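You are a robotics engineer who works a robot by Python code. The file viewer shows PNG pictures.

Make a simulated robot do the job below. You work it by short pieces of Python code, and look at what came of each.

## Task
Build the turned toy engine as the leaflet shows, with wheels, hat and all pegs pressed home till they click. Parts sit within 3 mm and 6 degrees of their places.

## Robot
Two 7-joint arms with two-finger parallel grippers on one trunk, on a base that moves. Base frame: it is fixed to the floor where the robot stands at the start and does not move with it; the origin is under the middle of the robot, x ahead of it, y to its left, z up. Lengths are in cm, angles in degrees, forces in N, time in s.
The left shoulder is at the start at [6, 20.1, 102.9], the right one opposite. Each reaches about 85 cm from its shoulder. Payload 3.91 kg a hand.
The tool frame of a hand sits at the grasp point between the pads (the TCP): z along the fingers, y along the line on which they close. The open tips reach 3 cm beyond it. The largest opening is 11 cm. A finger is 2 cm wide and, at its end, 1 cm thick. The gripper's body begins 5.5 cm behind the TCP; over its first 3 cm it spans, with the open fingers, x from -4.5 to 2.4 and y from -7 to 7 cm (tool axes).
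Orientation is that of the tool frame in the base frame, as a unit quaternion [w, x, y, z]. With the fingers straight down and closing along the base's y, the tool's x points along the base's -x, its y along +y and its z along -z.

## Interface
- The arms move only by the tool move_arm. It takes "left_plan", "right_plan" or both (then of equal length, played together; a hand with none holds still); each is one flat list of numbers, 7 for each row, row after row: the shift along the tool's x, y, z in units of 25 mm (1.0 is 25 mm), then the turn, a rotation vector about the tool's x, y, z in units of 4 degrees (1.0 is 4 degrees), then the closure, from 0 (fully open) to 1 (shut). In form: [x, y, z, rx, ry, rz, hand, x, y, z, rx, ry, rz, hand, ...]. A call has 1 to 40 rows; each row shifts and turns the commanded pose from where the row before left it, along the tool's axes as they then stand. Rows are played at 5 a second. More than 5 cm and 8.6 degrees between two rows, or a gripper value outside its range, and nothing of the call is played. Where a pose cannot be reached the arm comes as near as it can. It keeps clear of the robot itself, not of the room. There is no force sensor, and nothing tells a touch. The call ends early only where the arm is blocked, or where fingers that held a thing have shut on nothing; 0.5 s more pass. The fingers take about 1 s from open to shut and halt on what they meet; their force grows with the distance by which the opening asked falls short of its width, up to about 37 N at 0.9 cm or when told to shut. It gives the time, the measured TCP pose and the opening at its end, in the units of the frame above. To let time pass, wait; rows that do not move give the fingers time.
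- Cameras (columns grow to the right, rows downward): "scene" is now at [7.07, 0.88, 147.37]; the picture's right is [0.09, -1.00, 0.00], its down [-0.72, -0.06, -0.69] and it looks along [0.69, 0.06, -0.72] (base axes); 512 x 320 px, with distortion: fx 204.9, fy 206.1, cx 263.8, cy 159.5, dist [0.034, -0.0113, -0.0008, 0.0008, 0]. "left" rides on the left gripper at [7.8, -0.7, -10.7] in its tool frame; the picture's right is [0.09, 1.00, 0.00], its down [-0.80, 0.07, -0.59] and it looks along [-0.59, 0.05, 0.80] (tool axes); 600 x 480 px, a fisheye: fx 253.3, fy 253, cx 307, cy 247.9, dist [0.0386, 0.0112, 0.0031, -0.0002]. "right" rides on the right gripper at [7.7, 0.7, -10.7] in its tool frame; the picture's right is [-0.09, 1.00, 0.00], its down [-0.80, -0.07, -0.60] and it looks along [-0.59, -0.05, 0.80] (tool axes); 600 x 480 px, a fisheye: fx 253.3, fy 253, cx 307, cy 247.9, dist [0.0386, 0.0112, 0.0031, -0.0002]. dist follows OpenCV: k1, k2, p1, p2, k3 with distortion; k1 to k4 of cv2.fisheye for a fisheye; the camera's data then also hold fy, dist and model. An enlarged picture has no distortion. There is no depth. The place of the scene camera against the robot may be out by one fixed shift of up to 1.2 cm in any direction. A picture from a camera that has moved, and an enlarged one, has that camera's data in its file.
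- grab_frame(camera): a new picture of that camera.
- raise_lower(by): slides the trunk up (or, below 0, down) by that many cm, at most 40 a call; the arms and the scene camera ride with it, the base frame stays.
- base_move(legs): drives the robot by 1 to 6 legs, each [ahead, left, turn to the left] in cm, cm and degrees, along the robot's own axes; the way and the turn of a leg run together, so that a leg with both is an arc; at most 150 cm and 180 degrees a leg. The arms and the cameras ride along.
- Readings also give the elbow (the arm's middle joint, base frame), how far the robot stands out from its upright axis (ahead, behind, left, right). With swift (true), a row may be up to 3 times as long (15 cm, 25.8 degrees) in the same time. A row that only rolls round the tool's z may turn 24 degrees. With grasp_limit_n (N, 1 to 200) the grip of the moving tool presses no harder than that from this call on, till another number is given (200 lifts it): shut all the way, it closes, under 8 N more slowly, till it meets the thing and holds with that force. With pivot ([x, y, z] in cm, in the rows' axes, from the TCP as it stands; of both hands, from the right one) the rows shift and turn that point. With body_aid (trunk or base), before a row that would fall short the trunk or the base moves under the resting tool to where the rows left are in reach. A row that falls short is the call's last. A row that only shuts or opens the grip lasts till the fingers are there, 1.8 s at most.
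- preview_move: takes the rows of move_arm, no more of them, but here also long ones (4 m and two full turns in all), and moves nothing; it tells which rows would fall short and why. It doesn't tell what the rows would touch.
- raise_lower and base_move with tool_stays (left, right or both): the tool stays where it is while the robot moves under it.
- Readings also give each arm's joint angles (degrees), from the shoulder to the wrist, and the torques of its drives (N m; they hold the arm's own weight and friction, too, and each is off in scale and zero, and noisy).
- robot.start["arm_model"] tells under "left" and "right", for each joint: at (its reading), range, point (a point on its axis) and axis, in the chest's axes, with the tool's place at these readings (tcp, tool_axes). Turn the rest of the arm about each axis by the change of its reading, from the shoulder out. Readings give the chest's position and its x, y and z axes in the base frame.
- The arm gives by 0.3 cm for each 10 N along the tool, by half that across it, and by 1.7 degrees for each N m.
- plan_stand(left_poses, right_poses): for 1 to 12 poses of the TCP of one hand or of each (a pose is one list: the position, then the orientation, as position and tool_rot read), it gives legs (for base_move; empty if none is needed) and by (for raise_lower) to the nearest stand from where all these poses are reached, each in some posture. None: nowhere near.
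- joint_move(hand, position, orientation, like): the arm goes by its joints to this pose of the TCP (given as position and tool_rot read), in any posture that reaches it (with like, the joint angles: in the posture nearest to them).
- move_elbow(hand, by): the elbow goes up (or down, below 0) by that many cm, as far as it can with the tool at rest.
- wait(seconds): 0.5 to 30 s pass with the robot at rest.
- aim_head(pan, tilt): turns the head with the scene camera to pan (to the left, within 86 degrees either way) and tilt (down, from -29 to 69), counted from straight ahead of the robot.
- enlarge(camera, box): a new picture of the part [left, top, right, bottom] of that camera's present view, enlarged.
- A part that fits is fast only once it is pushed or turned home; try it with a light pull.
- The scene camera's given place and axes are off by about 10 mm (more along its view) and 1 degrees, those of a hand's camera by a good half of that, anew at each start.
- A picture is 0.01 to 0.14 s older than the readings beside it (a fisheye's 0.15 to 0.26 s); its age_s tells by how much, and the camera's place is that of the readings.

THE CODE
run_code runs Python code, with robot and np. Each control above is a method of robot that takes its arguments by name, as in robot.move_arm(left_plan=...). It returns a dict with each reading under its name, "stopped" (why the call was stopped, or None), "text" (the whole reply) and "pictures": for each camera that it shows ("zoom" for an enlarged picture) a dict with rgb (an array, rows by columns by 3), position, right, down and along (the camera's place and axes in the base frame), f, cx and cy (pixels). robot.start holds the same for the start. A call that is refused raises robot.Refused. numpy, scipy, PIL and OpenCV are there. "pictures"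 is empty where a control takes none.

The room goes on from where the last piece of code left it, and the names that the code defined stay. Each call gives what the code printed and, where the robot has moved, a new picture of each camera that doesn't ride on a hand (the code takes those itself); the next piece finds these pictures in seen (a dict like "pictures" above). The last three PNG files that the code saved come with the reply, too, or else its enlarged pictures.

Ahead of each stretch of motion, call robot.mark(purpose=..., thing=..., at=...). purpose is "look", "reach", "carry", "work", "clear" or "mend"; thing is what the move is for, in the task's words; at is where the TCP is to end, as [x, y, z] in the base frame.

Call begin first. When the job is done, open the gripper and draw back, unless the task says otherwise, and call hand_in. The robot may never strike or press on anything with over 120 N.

Request:
begin()

```text
The code runs in /workdir/runs/start0.
clock: 0.0
left_position: [39.6, 20.43, 109.66]
left_tool_rot: [-0.001, 0.0, 1.0, 0.0]
left_opening: 11.01
left_joint angles: [-12.5, 7.5, 2.9, 96.9, -19.9, 81.6, 19.4]
left_joint torques: [-2.79, -6.12, 1.59, -6.04, 0.0, 0.01, -0.05]
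left_elbow: [10.06, 30.7, 134.7]
right_position: [35.49, -12.84, 112.64]
right_tool_rot: [-0.001, 0.0, 1.0, 0.0]
right_opening: 10.98
right_joint angles: [-20.3, 6.6, 11.2, 97.7, -18.3, 86.8, 34.4]
right_joint torques: [-2.38, -5.77, 2.16, -5.36, 0.03, 0.01, 0.03]
right_elbow: [9.69, -29.94, 135.0]
trunk travel left (down, up): [-47.3, 11.7]
robot x, y, heading: [0.01, 0.15, -0.0]
stands out: [44.4, 28.7, 37.8, 37.8]
chest position: [0.13, 0.14, 102.95]
chest axes: [[1.0, 0.0, -0.0012], [0.0, 1.0, -0.0001], [0.0012, 0.0001, 1.0]]
head pan, tilt: [5.0, 46.0]
at 0 s; pictures: scene
```

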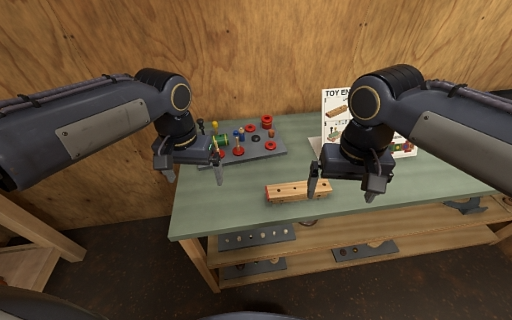

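```python
from PIL import Image
import json
def save(p,name):
    Image.fromarray(np.asarray(p['rgb']).astype(np.uint8)).save(name)
def info(p):
    return {k:v for k,v in p.items() if k!='rgb'}
print(robot.start.keys())
print(json.dumps(robot.start['arm_model']))
r=robot.enlarge(camera='scene',box=[185,100,305,175]); z=r['pictures']['zoom']; save(z,'a.png'); print(info(z), z['rgb'].shape)
r=robot.grab_frame(camera='left'); print(r['text']); l=r['pictures']['left']; save(l,'b.png'); print(info(l))
r=robot.grab_frame(camera='right'); rr=r['pictures']['right']; save(rr,'c.png'); print(info(rr))
```

```text
dict_keys(['stopped', 'text', 'clock', 'left_position', 'left_tool_rot', 'left_opening', 'left_joint angles', 'left_joint torques', 'left_elbow', 'right_position', 'right_tool_rot', 'right_opening', 'right_joint angles', 'right_joint torques', 'right_elbow', 'trunk travel left (down, up)', 'robot x, y, heading', 'stands out', 'chest position', 'chest axes', 'head pan, tilt', 'pictures', 'arm_model'])
{"left": {"at": [-12.53, 7.53, 2.91, 96.92, -19.91, 81.64, 19.41], "range": [[-129.0, 129.0], [-84.0, 118.0], [-147.0, 147.0], [2.0, 152.0], [-164.0, 164.0], [-115.0, 115.0], [-172.0, 172.0]], "point": [[5.89, 14.61, -15.09], [5.87, 20.13, 0.03], [7.16, 23.3, 9.58], [10.15, 30.71, 31.85], [19.47, 27.43, 30.41], [39.27, 20.45, 27.35], [39.28, 20.46, 20.35]], "axis": [[-0.0012, 0.3428, 0.9394], [0.2173, 0.9171, -0.3344], [-0.1267, -0.3131, -0.9412], [0.2662, 0.9033, -0.3364], [-0.9334, 0.3288, 0.1442], [0.3323, 0.9432, 0.0006], [-0.0014, -0.0002, 1.0]], "slides": [false, false, false, false, false, false, false], "tcp": [39.3, 20.46, 6.85], "tool_axes": [[-1.0, 0.0, -0.0014], [0.0, 1.0, 0.0002], [0.0014, 0.0002, -1.0]]}, "right": {"at": [-20.31, 6.56, 11.24, 97.74, -18.29, 86.85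, 34.39], "range": [[-129.0, 129.0], [-84.0, 118.0], [-147.0, 147.0], [2.0, 152.0], [-164.0, 164.0], [-115.0, 115.0], [-172.0, 172.0]], "point": [[5.89, -14.63, -15.09], [5.87, -20.15, 0.03], [6.95, -23.23, 9.63], [9.45, -30.41, 32.03], [17.68, -24.78, 31.5], [35.17, -12.82, 30.36], [35.18, -12.82, 23.36]], "axis": [[0.0012, 0.343, -0.9393], [-0.3475, 0.8809, 0.3213], [0.106, -0.3035, 0.9469], [-0.5223, 0.7933, 0.3128], [0.8242, 0.5638, -0.0537], [-0.5647, 0.8253, -0.0007], [0.0015, 0.0002, -1.0]], "slides": [false, false, false, false, false, false, false], "tcp": [35.2, -12.82, 9.86], "tool_axes": [[-1.0, 0.0001, -0.0015], [0.0001, 1.0, 0.0002], [0.0015, 0.0002, -1.0]]}}
{'position': array([  7.07,   0.88, 147.37]), 'right': array([ 0.087 , -0.9962,  0.    ]), 'down': array([-0.7179, -0.0627, -0.6933]), 'along': array([ 0.6907,  0.0603, -0.7207]), 'f': 877.4, 'cx': 335.9, 'cy': 253.0, 'age_s': 0.023} (320, 512, 3)
taken
{'position': array([ 31.94,  19.87, 120.36]), 'right': array([-8.830e-02,  9.961e-01,  9.000e-04]), 'down': array([0.8016, 0.0705, 0.5936]), 'along': array([ 0.5913,  0.0532, -0.8048]), 'f': 253.3, 'cx': 307.0, 'cy': 247.9, 'fy': 253.0, 'dist': array([ 0.0386,  0.0112,  0.0031, -0.0002]), 'model': 'fisheye', 'age_s': 0.24}
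{'position': array([ 27.64, -12.14, 123.22]), 'right': array([ 0.0872,  0.9962, -0.001 ]), 'down': array([ 0.8017, -0.0696,  0.5938]), 'along': array([ 0.5914, -0.0526, -0.8046]), 'f': 253.3, 'cx': 307.0, 'cy': 247.9, 'fy': 253.0, 'dist': array([ 0.0386,  0.0112,  0.0031, -0.0002]), 'model': 'fisheye', 'age_s': 0.203}
at 0 s; pictures: a.png, b.png, c.png
```

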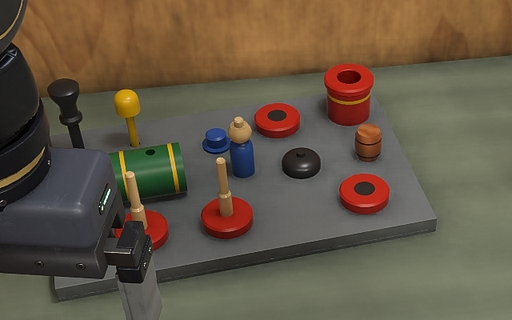

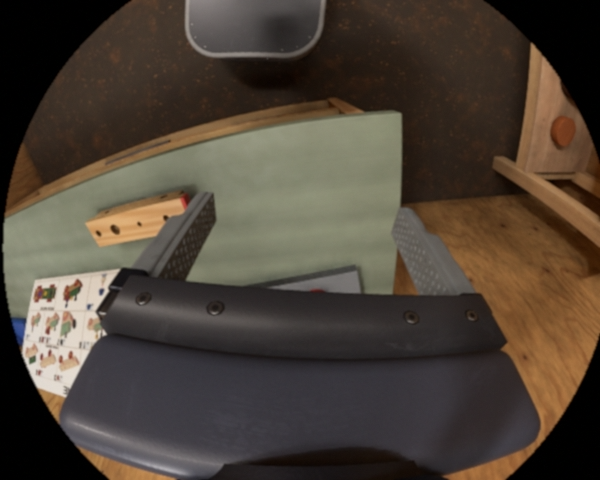

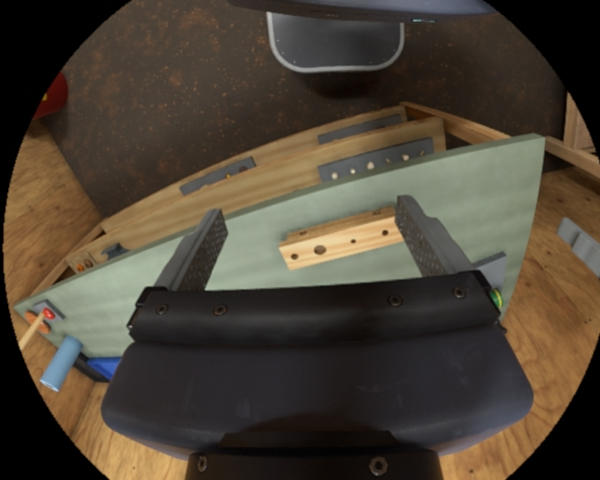

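```python
r=robot.enlarge(camera='scene',box=[305,80,433,165]); z=r['pictures']['zoom']; save(z,'a.png'); print(info(z), z['rgb'].shape)
r=robot.enlarge(camera='left',box=[10,255,140,405]); z=r['pictures']['zoom']; Image.fromarray(z['rgb'][::-1,::-1]).save('b.png'); print(info(z), z['rgb'].shape)
r=robot.enlarge(camera='scene',box=[255,165,341,219]); z=r['pictures']['zoom']; save(z,'c.png'); print(info(z), z['rgb'].shape)
```

```text
{'position': array([  7.07,   0.88, 147.37]), 'right': array([ 0.087 , -0.9962,  0.    ]), 'down': array([-0.7179, -0.0627, -0.6933]), 'along': array([ 0.6907,  0.0603, -0.7207]), 'f': 781.1, 'cx': -138.4, 'cy': 299.0, 'age_s': 0.023} (320, 512, 3)
{'position': array([ 31.94,  19.87, 120.36]), 'right': array([-8.830e-02,  9.961e-01,  9.000e-04]), 'down': array([0.8016, 0.0705, 0.5936]), 'along': array([ 0.5913,  0.0532, -0.8048]), 'f': 284.1, 'cx': 608.9, 'cy': -9.3, 'age_s': 0.24} (600, 600, 3)
{'position': array([  7.07,   0.88, 147.37]), 'right': array([ 0.087 , -0.9962,  0.    ]), 'down': array([-0.7179, -0.0627, -0.6933]), 'along': array([ 0.6907,  0.0603, -0.7207]), 'f': 1224.7, 'cx': 52.9, 'cy': -32.8, 'age_s': 0.023} (320, 512, 3)
at 0 s; pictures: a.png, b.png, c.png
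```

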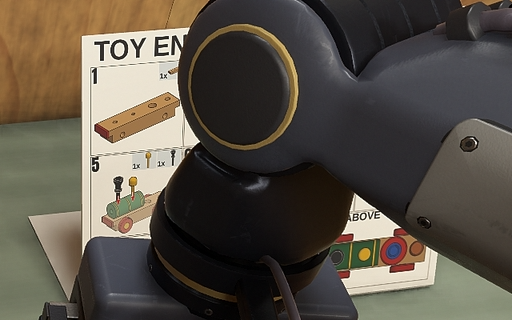

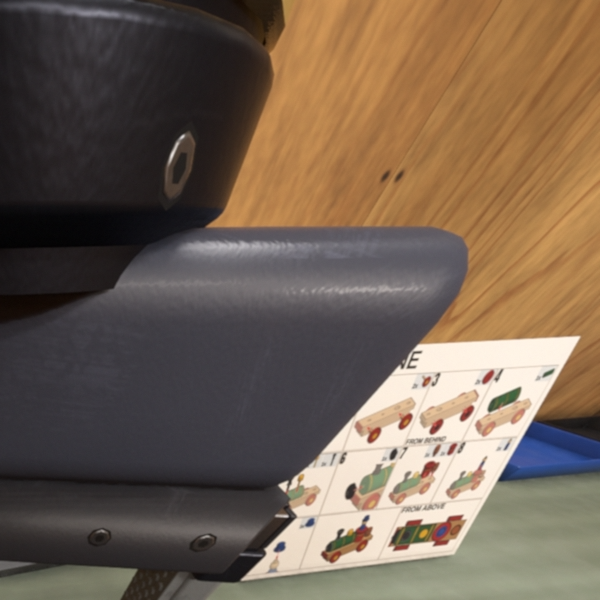

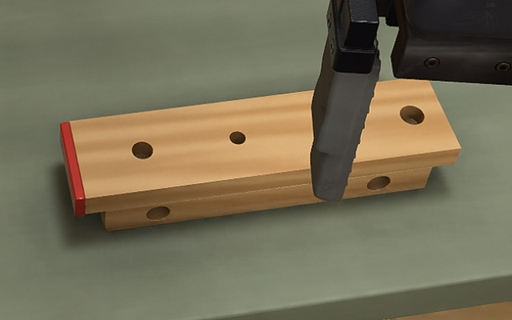

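```python
def zoom(cam,box,name,flip=None,up=1):
    r=robot.enlarge(camera=cam,box=[float(b) for b in box]); z=r['pictures']['zoom']
    if flip is None: flip = False
    im=Image.fromarray(z['rgb'][::-1,::-1] if flip else z['rgb'])
    if up!=1: im=im.resize((int(im.width*up),int(im.height*up)),Image.LANCZOS)
    im.save(name)
    return z
zoom('left',[15,320,85,390],'a.png',True,1.5)
zoom('left',[20,285,80,345],'b.png',True,1.5)
zoom('left',[55,265,125,340],'c.png',True,1.5)
```

```text
at 0 s; pictures: a.png, b.png, c.png
```

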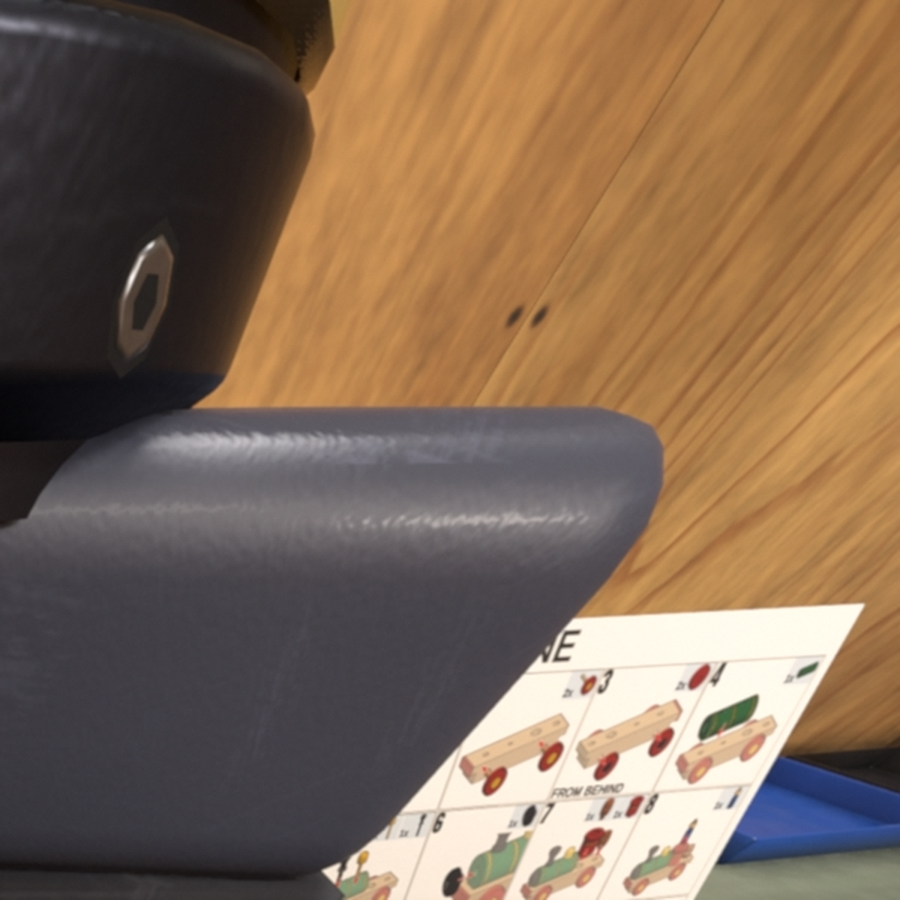

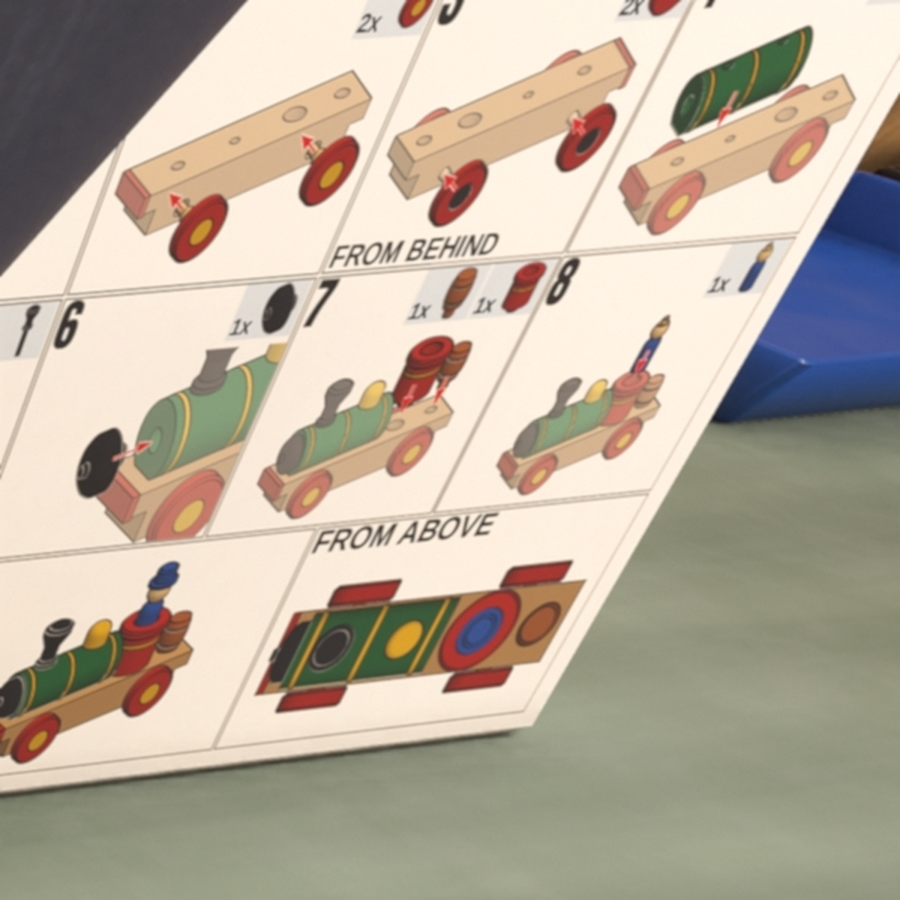

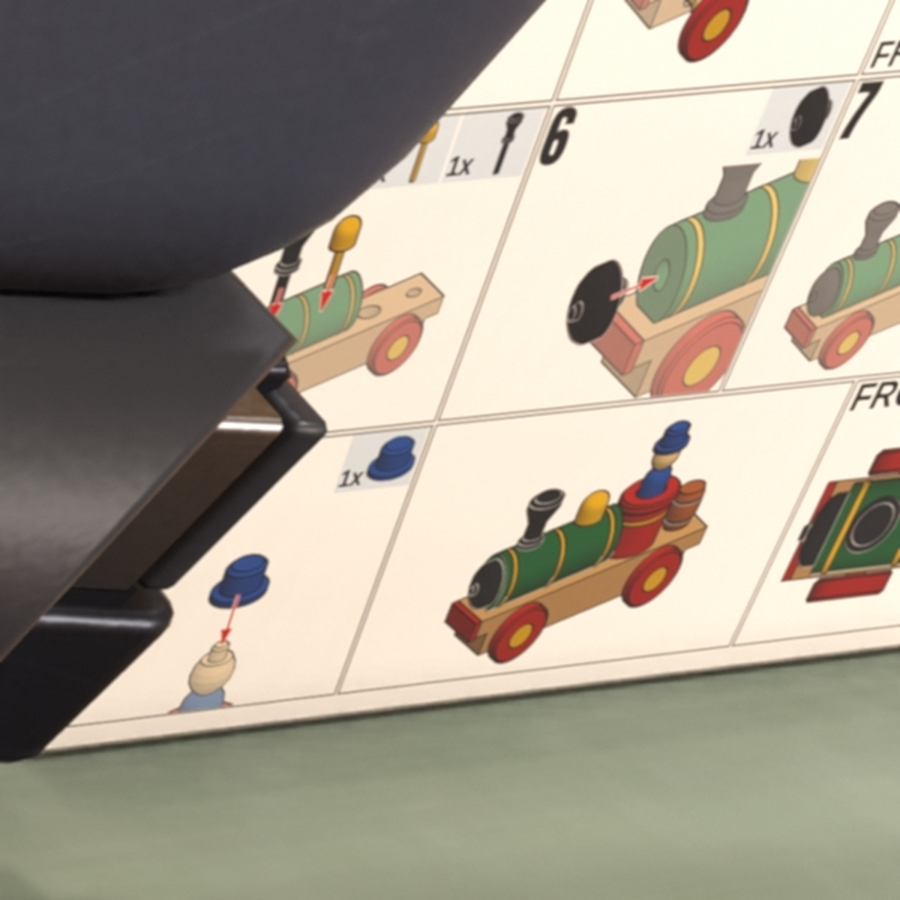

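```python
import cv2
from scipy.spatial.transform import Rotation as Rot
from scipy.optimize import least_squares
Z={}
Z['s1']=zoom('scene',[190,112,260,166],'a.png',False,2.5); print(info(Z['s1']))
Z['s2']=zoom('scene',[222,108,296,160],'b.png',False,2.5); print(info(Z['s2']))
Z['r1']=zoom('right',[270,170,410,300],'c.png',False,2); print(info(Z['r1']))
```

```text
{'position': array([  7.07,   0.88, 147.37]), 'right': array([ 0.087 , -0.9962,  0.    ]), 'down': array([-0.7179, -0.0627, -0.6933]), 'along': array([ 0.6907,  0.0603, -0.7207]), 'f': 1224.7, 'cx': 487.0, 'cy': 281.3, 'age_s': 0.023}
{'position': array([  7.07,   0.88, 147.37]), 'right': array([ 0.087 , -0.9962,  0.    ]), 'down': array([-0.7179, -0.0627, -0.6933]), 'along': array([ 0.6907,  0.0603, -0.7207]), 'f': 1271.3, 'cx': 285.6, 'cy': 316.9, 'age_s': 0.023}
{'position': array([ 27.64, -12.14, 123.22]), 'right': array([ 0.0872,  0.9962, -0.001 ]), 'down': array([ 0.8017, -0.0696,  0.5938]), 'along': array([ 0.5914, -0.0526, -0.8046]), 'f': 1014.1, 'cx': 153.2, 'cy': 357.8, 'age_s': 0.203}
at 0 s; pictures: a.png, b.png, c.png
```

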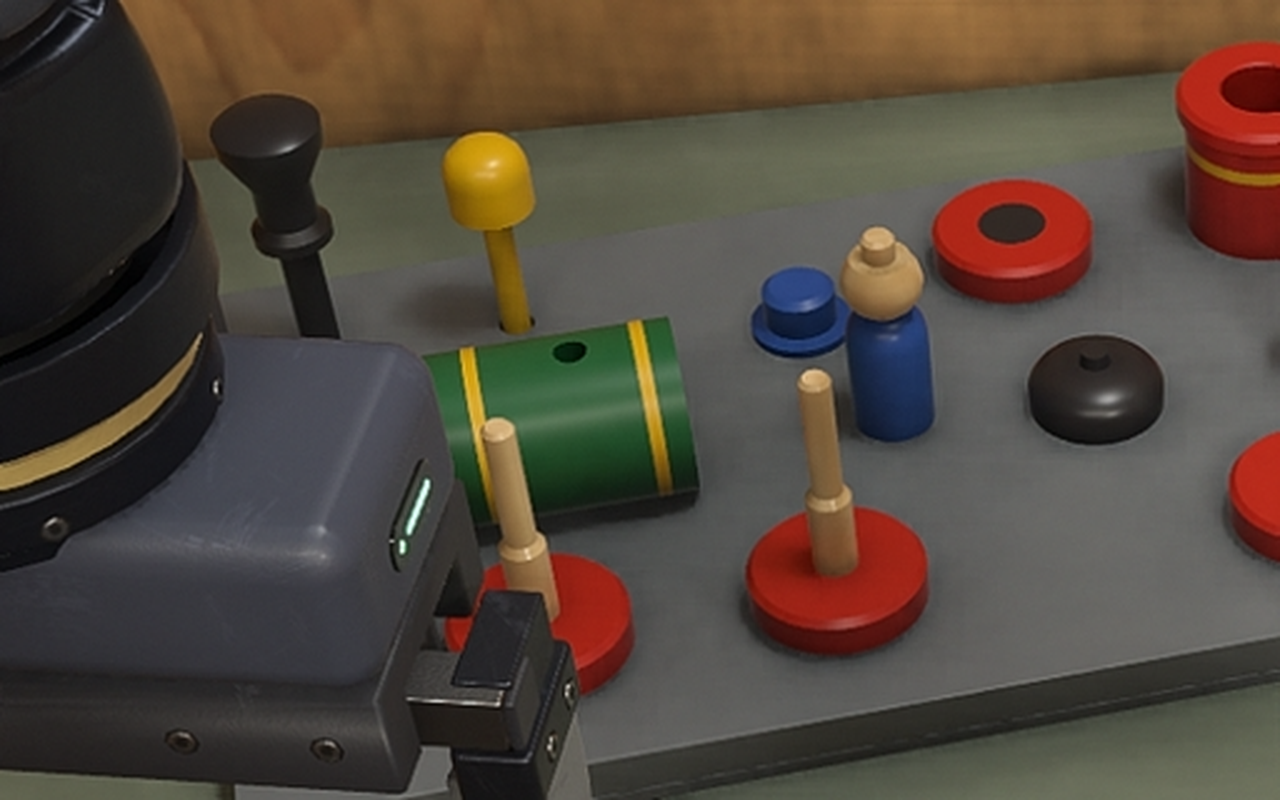

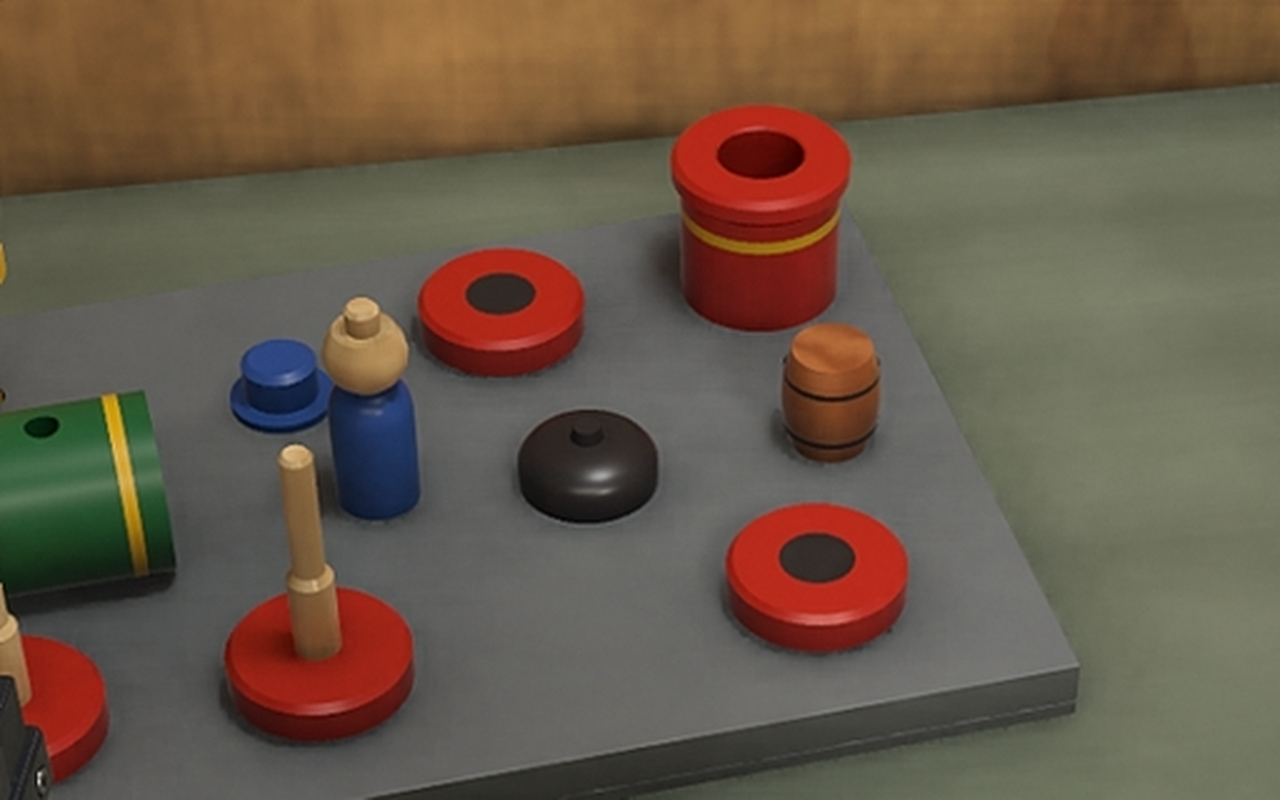

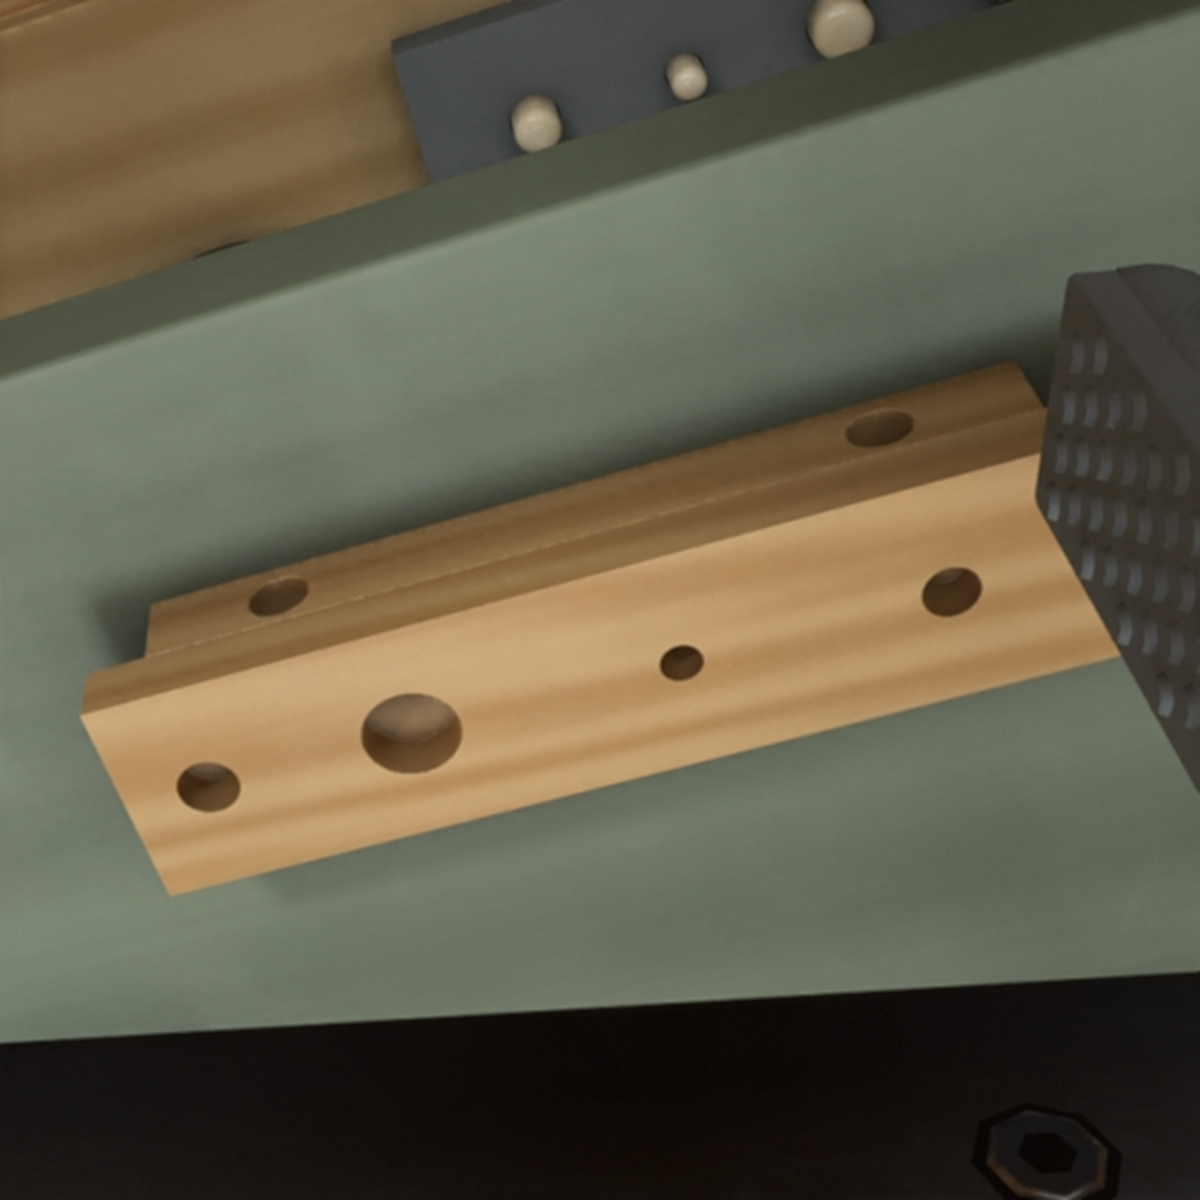

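```python
Z['l1']=zoom('left',[80,175,200,260],'a.png',False,2); print(info(Z['l1']))
Z['s3']=zoom('scene',[255,165,341,219],'b.png',False,2.5); print(info(Z['s3']))
Z['l2']=zoom('left',[255,220,375,330],'c.png',False,2); print(info(Z['l2']))
```

```text
{'position': array([ 31.94,  19.87, 120.36]), 'right': array([-8.830e-02,  9.961e-01,  9.000e-04]), 'down': array([0.8016, 0.0705, 0.5936]), 'along': array([ 0.5913,  0.0532, -0.8048]), 'f': 784.4, 'cx': 949.8, 'cy': 427.9, 'age_s': 0.24}
{'position': array([  7.07,   0.88, 147.37]), 'right': array([ 0.087 , -0.9962,  0.    ]), 'down': array([-0.7179, -0.0627, -0.6933]), 'along': array([ 0.6907,  0.0603, -0.7207]), 'f': 1224.7, 'cx': 52.9, 'cy': -32.8, 'age_s': 0.023}
{'position': array([ 31.94,  19.87, 120.36]), 'right': array([-8.830e-02,  9.961e-01,  9.000e-04]), 'down': array([0.8016, 0.0705, 0.5936]), 'along': array([ 0.5913,  0.0532, -0.8048]), 'f': 1205.2, 'cx': 258.3, 'cy': 161.7, 'age_s': 0.24}
at 0 s; pictures: a.png, b.png, c.png
```

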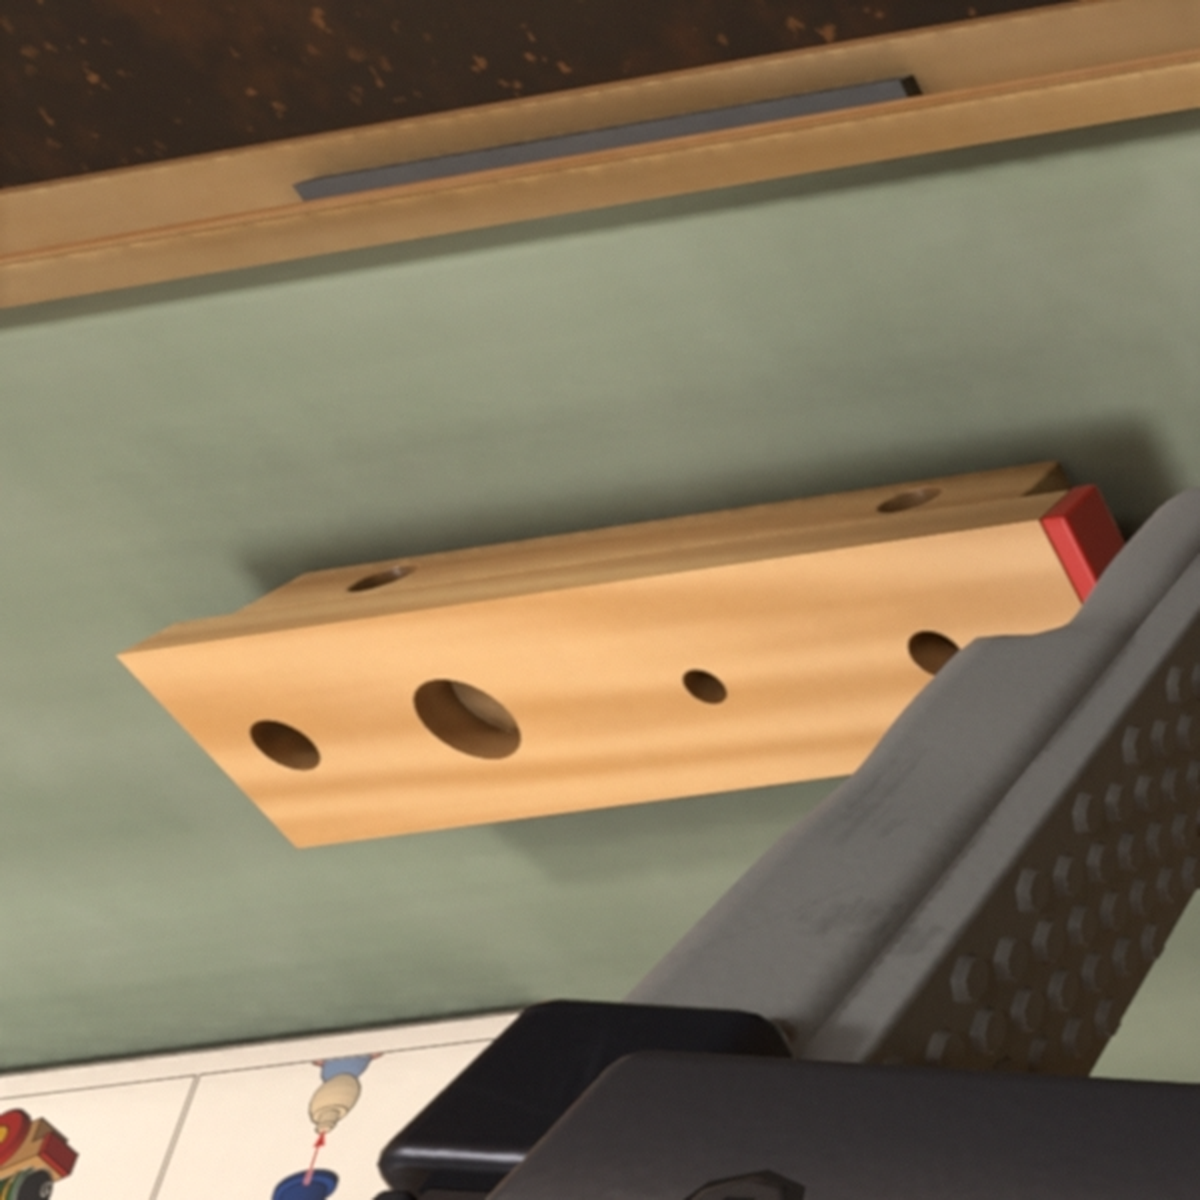

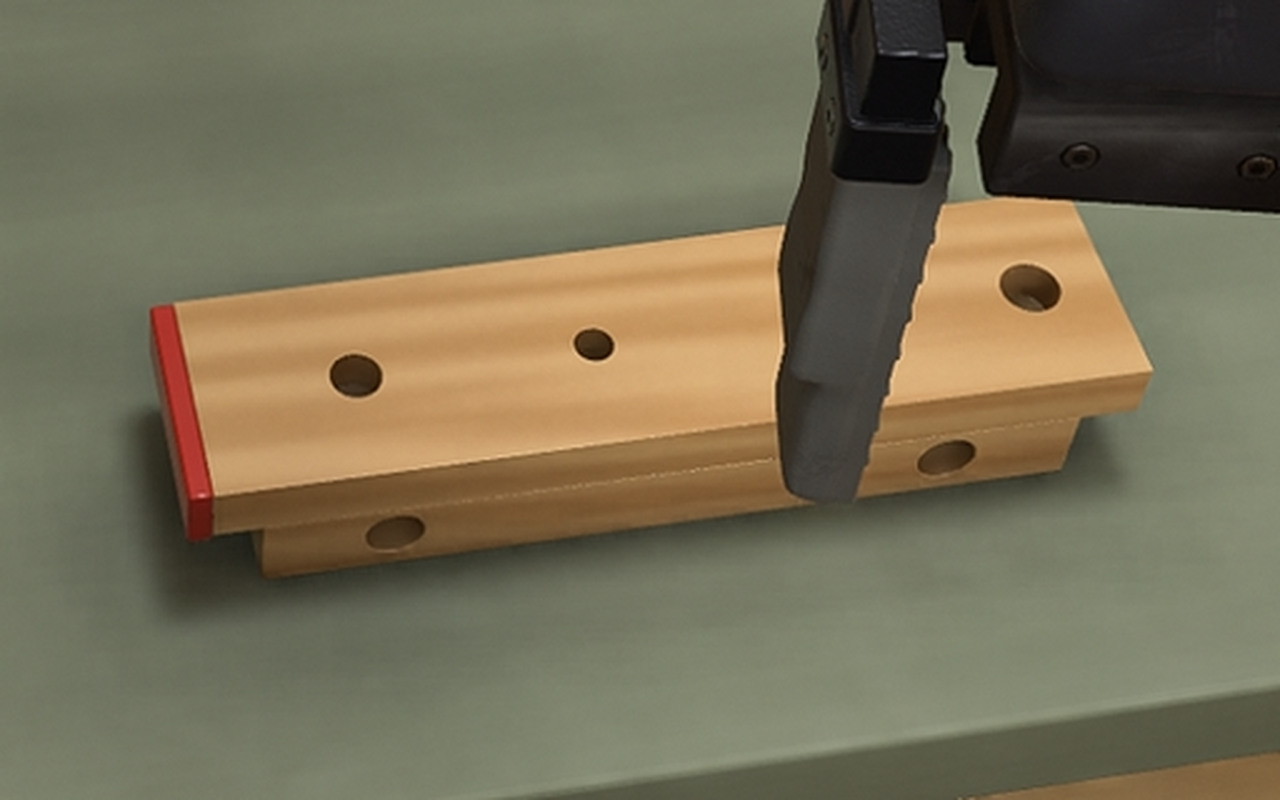

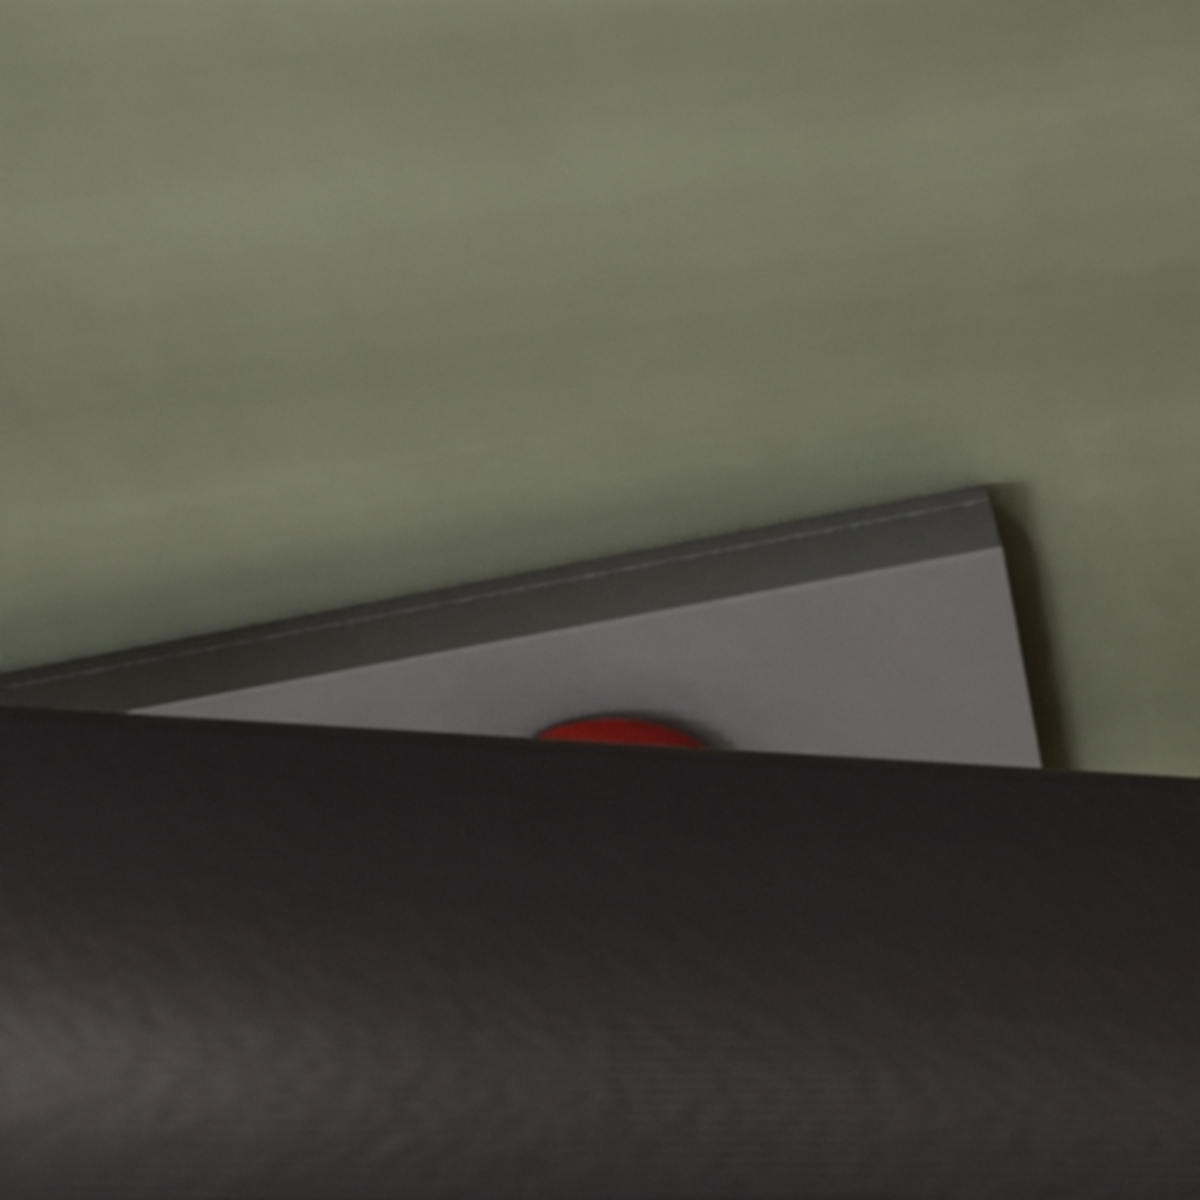

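```python
CAL={'scene':np.zeros(6),'left':np.zeros(6),'right':np.zeros(6)}  # cam-frame shift (cm), rotvec (deg)
for k,(c,u) in {'s1':('scene',2.5),'s2':('scene',2.5),'s3':('scene',2.5),'r1':('right',2),'l1':('left',2),'l2':('left',2)}.items():
    Z[k]['cam']=c; Z[k]['up']=u
def camRP(z,cal=None):
    cal=(cal or CAL)[z['cam']]
    R=np.array([z['right'],z['down'],z['along']],float).T
    U,_,Vt=np.linalg.svd(R); R=U@Vt
    P=np.array(z['position'],float)+R@cal[:3]
    return R@Rot.from_rotvec(np.radians(cal[3:])).as_matrix(),P
def ray(k,uv,cal=None):
    z=Z[k]; R,P=camRP(z,cal)
    u=uv[0]/z['up']-0.5; v=uv[1]/z['up']-0.5
    d=R@np.array([(u-z['cx'])/z['f'],(v-z['cy'])/z['f'],1]); return P,d/np.linalg.norm(d)
def proj(k,X,cal=None):
    z=Z[k]; R,P=camRP(z,cal); c=(np.asarray(X,float)-P)@R
    return np.stack([(z['f']*c[...,0]/c[...,2]+z['cx']+0.5)*z['up'],(z['f']*c[...,1]/c[...,2]+z['cy']+0.5)*z['up']],-1)
def onz(k,uv,h):
    P,d=ray(k,uv); return P+d*(h-P[2])/d[2]
def tri(obs,cal=None):
    A=np.zeros((3,3)); b=np.zeros(3); rs=[]
    for k,uv in obs.items():
        P,d=ray(k,uv,cal); M=np.eye(3)-np.outer(d,d); A+=M; b+=M@P; rs.append((P,M))
    X=np.linalg.solve(A,b); return X,[round(float(np.linalg.norm(M@(X-P))),3) for P,M in rs]
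np.set_printoptions(precision=3,suppress=True,linewidth=150)
OBS={
'h_chim':{'s3':(356,375.5),'r1':(951.5,591.5),'l1':(936,653)},
'h_dome':{'s3':(594,344),'r1':(682,662.5),'l1':(705,686)},
'h_cab':{'r1':(412,733),'l1':(467.5,719)},
'h_bar':{'s3':(1030.5,287.5),'r1':(209,787),'l1':(285,745)},
'ax_f':{'s3':(395.5,534),'r1':(880,428),'l1':(909,500)},
'ax_r':{'s3':(946.5,458),'r1':(278.5,597),'l1':(381,578.5)},
'c_rn':{'s3':(1153,370),'r1':(81,715),'l1':(118,656)},
'c_rf':{'r1':(171,896),'l1':(299,849)},
'c_fn':{'s3':(214,496),'l1':(1041,519)},
'b_fn':{'s3':(266,579),'r1':(1014,361),'l1':(1057,461)},
'b_rn':{'s3':(1062,469),'r1':(153,604),'l1':(303,574)},
'm_rn':{'s3':(1139,410),'r1':(89,675),'l1':(174,624)},
}
PT={}
for n,o in OBS.items():
    X,e=tri(o); PT[n]=X; print(n,X,e)
```

```text
h_chim [51.241 -0.843 87.594] [1.122, 0.426, 0.699]
h_dome [52.492 -6.429 87.777] [1.083, 0.376, 0.709]
h_cab [ 54.16  -12.226  88.332] [0.197, 0.197]
h_bar [ 54.843 -16.853  88.055] [1.036, 0.318, 0.732]
ax_f [48.664 -1.999 84.98 ] [1.183, 0.489, 0.712]
ax_r [ 51.609 -15.064  85.427] [1.113, 0.41, 0.724]
c_rn [ 52.649 -19.429  88.039] [1.054, 0.355, 0.733]
c_rf [ 58.354 -17.992  88.427] [0.259, 0.259]
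c_fn [47.57   2.269 87.168] [0.907, 0.907]
b_fn [47.99   1.034 83.661] [1.194, 0.53, 0.694]
b_rn [ 52.296 -18.077  84.31 ] [1.106, 0.414, 0.732]
m_rn [ 52.596 -19.414  86.56 ] [1.108, 0.407, 0.744]
at 0 s; pictures: none, as the robot has not moved
```

```python
ST=dict(robot.start)
def q2R(q): return Rot.from_quat([q[1],q[2],q[3],q[0]]).as_matrix()
def R2q(R):
    q=Rot.from_matrix(R).as_quat(); return [q[3],q[0],q[1],q[2]]
def pose(h,st=None):
    st=st or ST
    return np.array(st[h+'_position'],float), q2R(st[h+'_tool_rot'])
def snap(k,cam,box,name=None,up=None):
    up=up or (2.5 if cam=='scene' else 2)
    r=robot.enlarge(camera=cam,box=[float(b) for b in box]); z=dict(r['pictures']['zoom'])
    z['cam']=cam; z['up']=up; z['st']={a:b for a,b in ST.items() if a not in('pictures','arm_model')}
    Z[k]=z
    if name: big(k).save(name)
    return z
def big(k):
    z=Z[k]; im=Image.fromarray(z['rgb']); return im.resize((int(im.width*z['up']),int(im.height*z['up'])),Image.LANCZOS)
for k in Z: Z[k]['st']={a:b for a,b in ST.items() if a not in('pictures','arm_model')}
snap('lfA','left',[100,180,240,320],'a.png')
snap('lfB','left',[370,190,510,330],'b.png')
snap('rfA','right',[115,190,255,330],'c.png')
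```

```text
at 0 s; pictures: a.png, b.png, c.png
```

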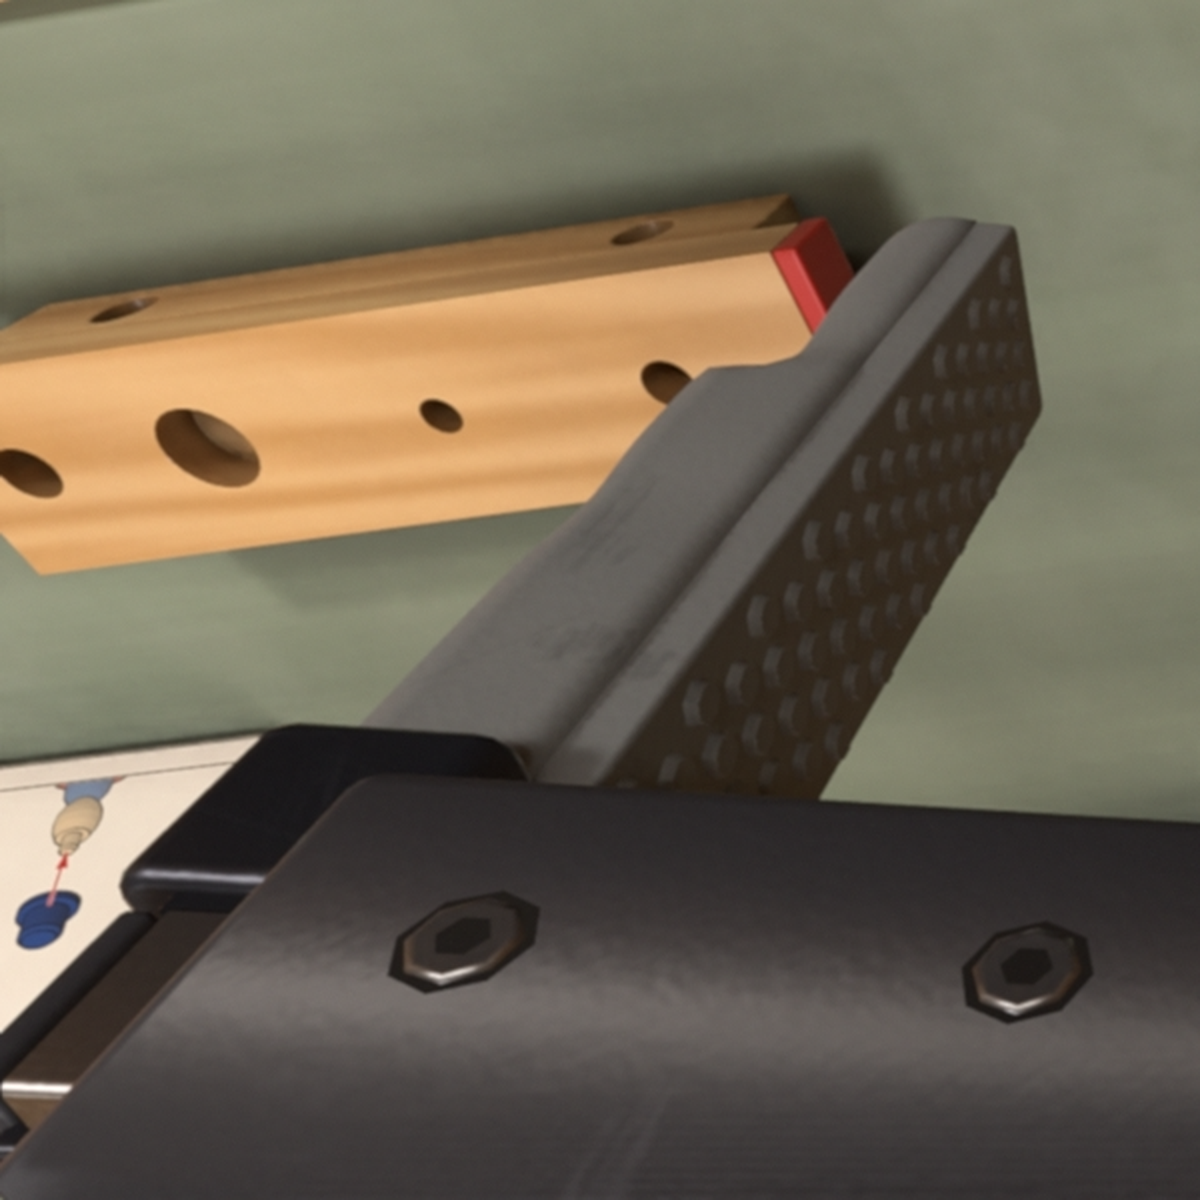

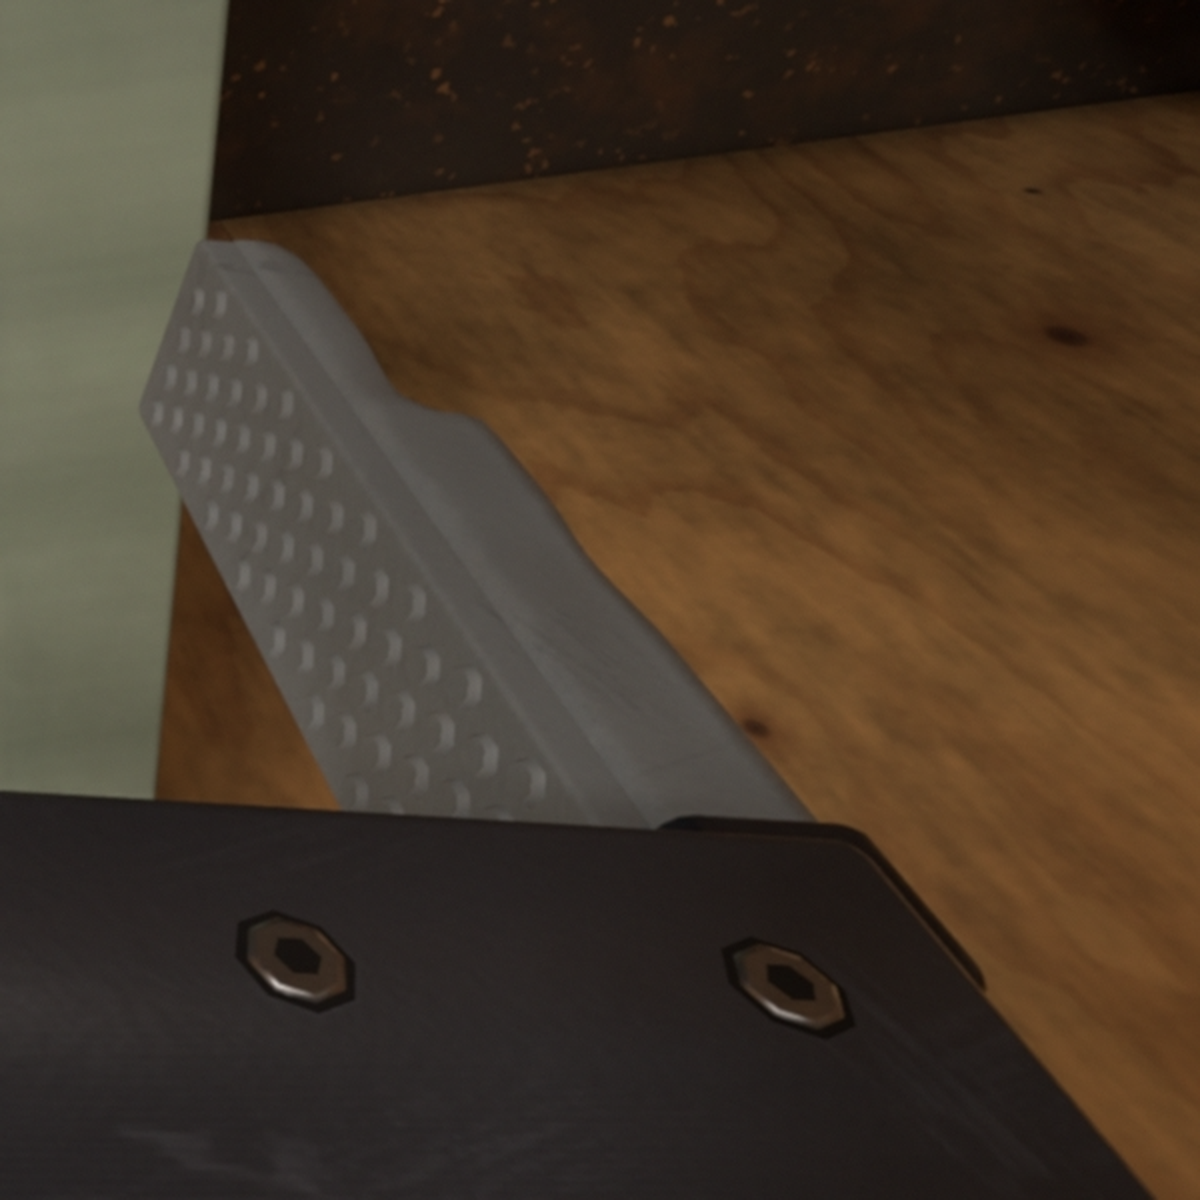

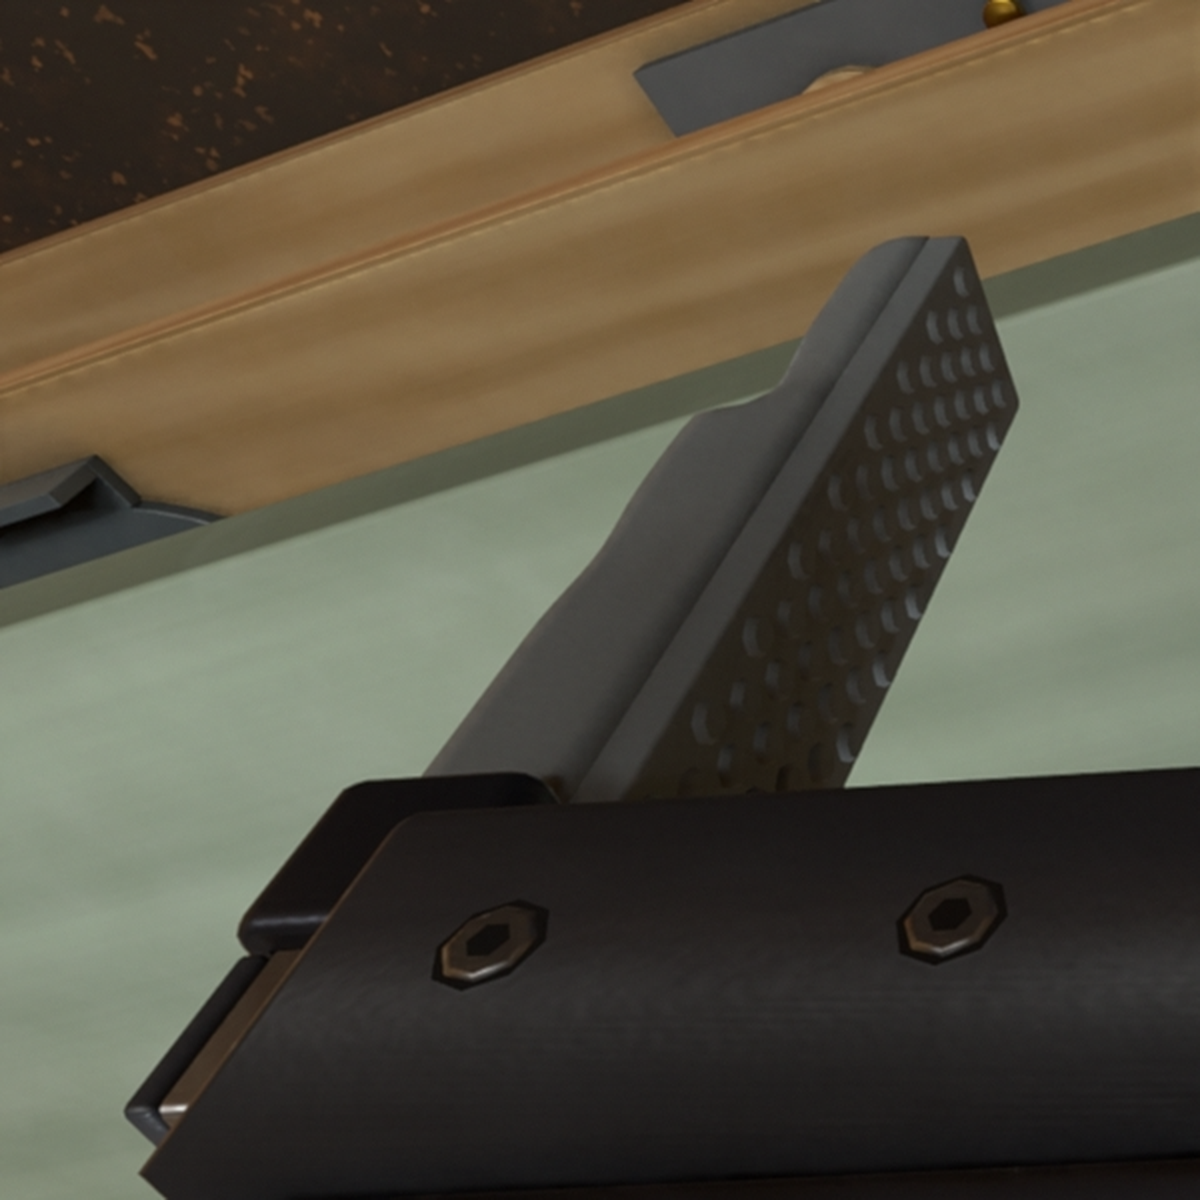

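```python
snap('rfB','right',[360,180,500,320],'a.png')
snap('sgR','scene',[295,140,405,210],'b.png')
snap('sgL','scene',[140,130,240,192],'c.png')
```

```text
at 0 s; pictures: a.png, b.png, c.png
```

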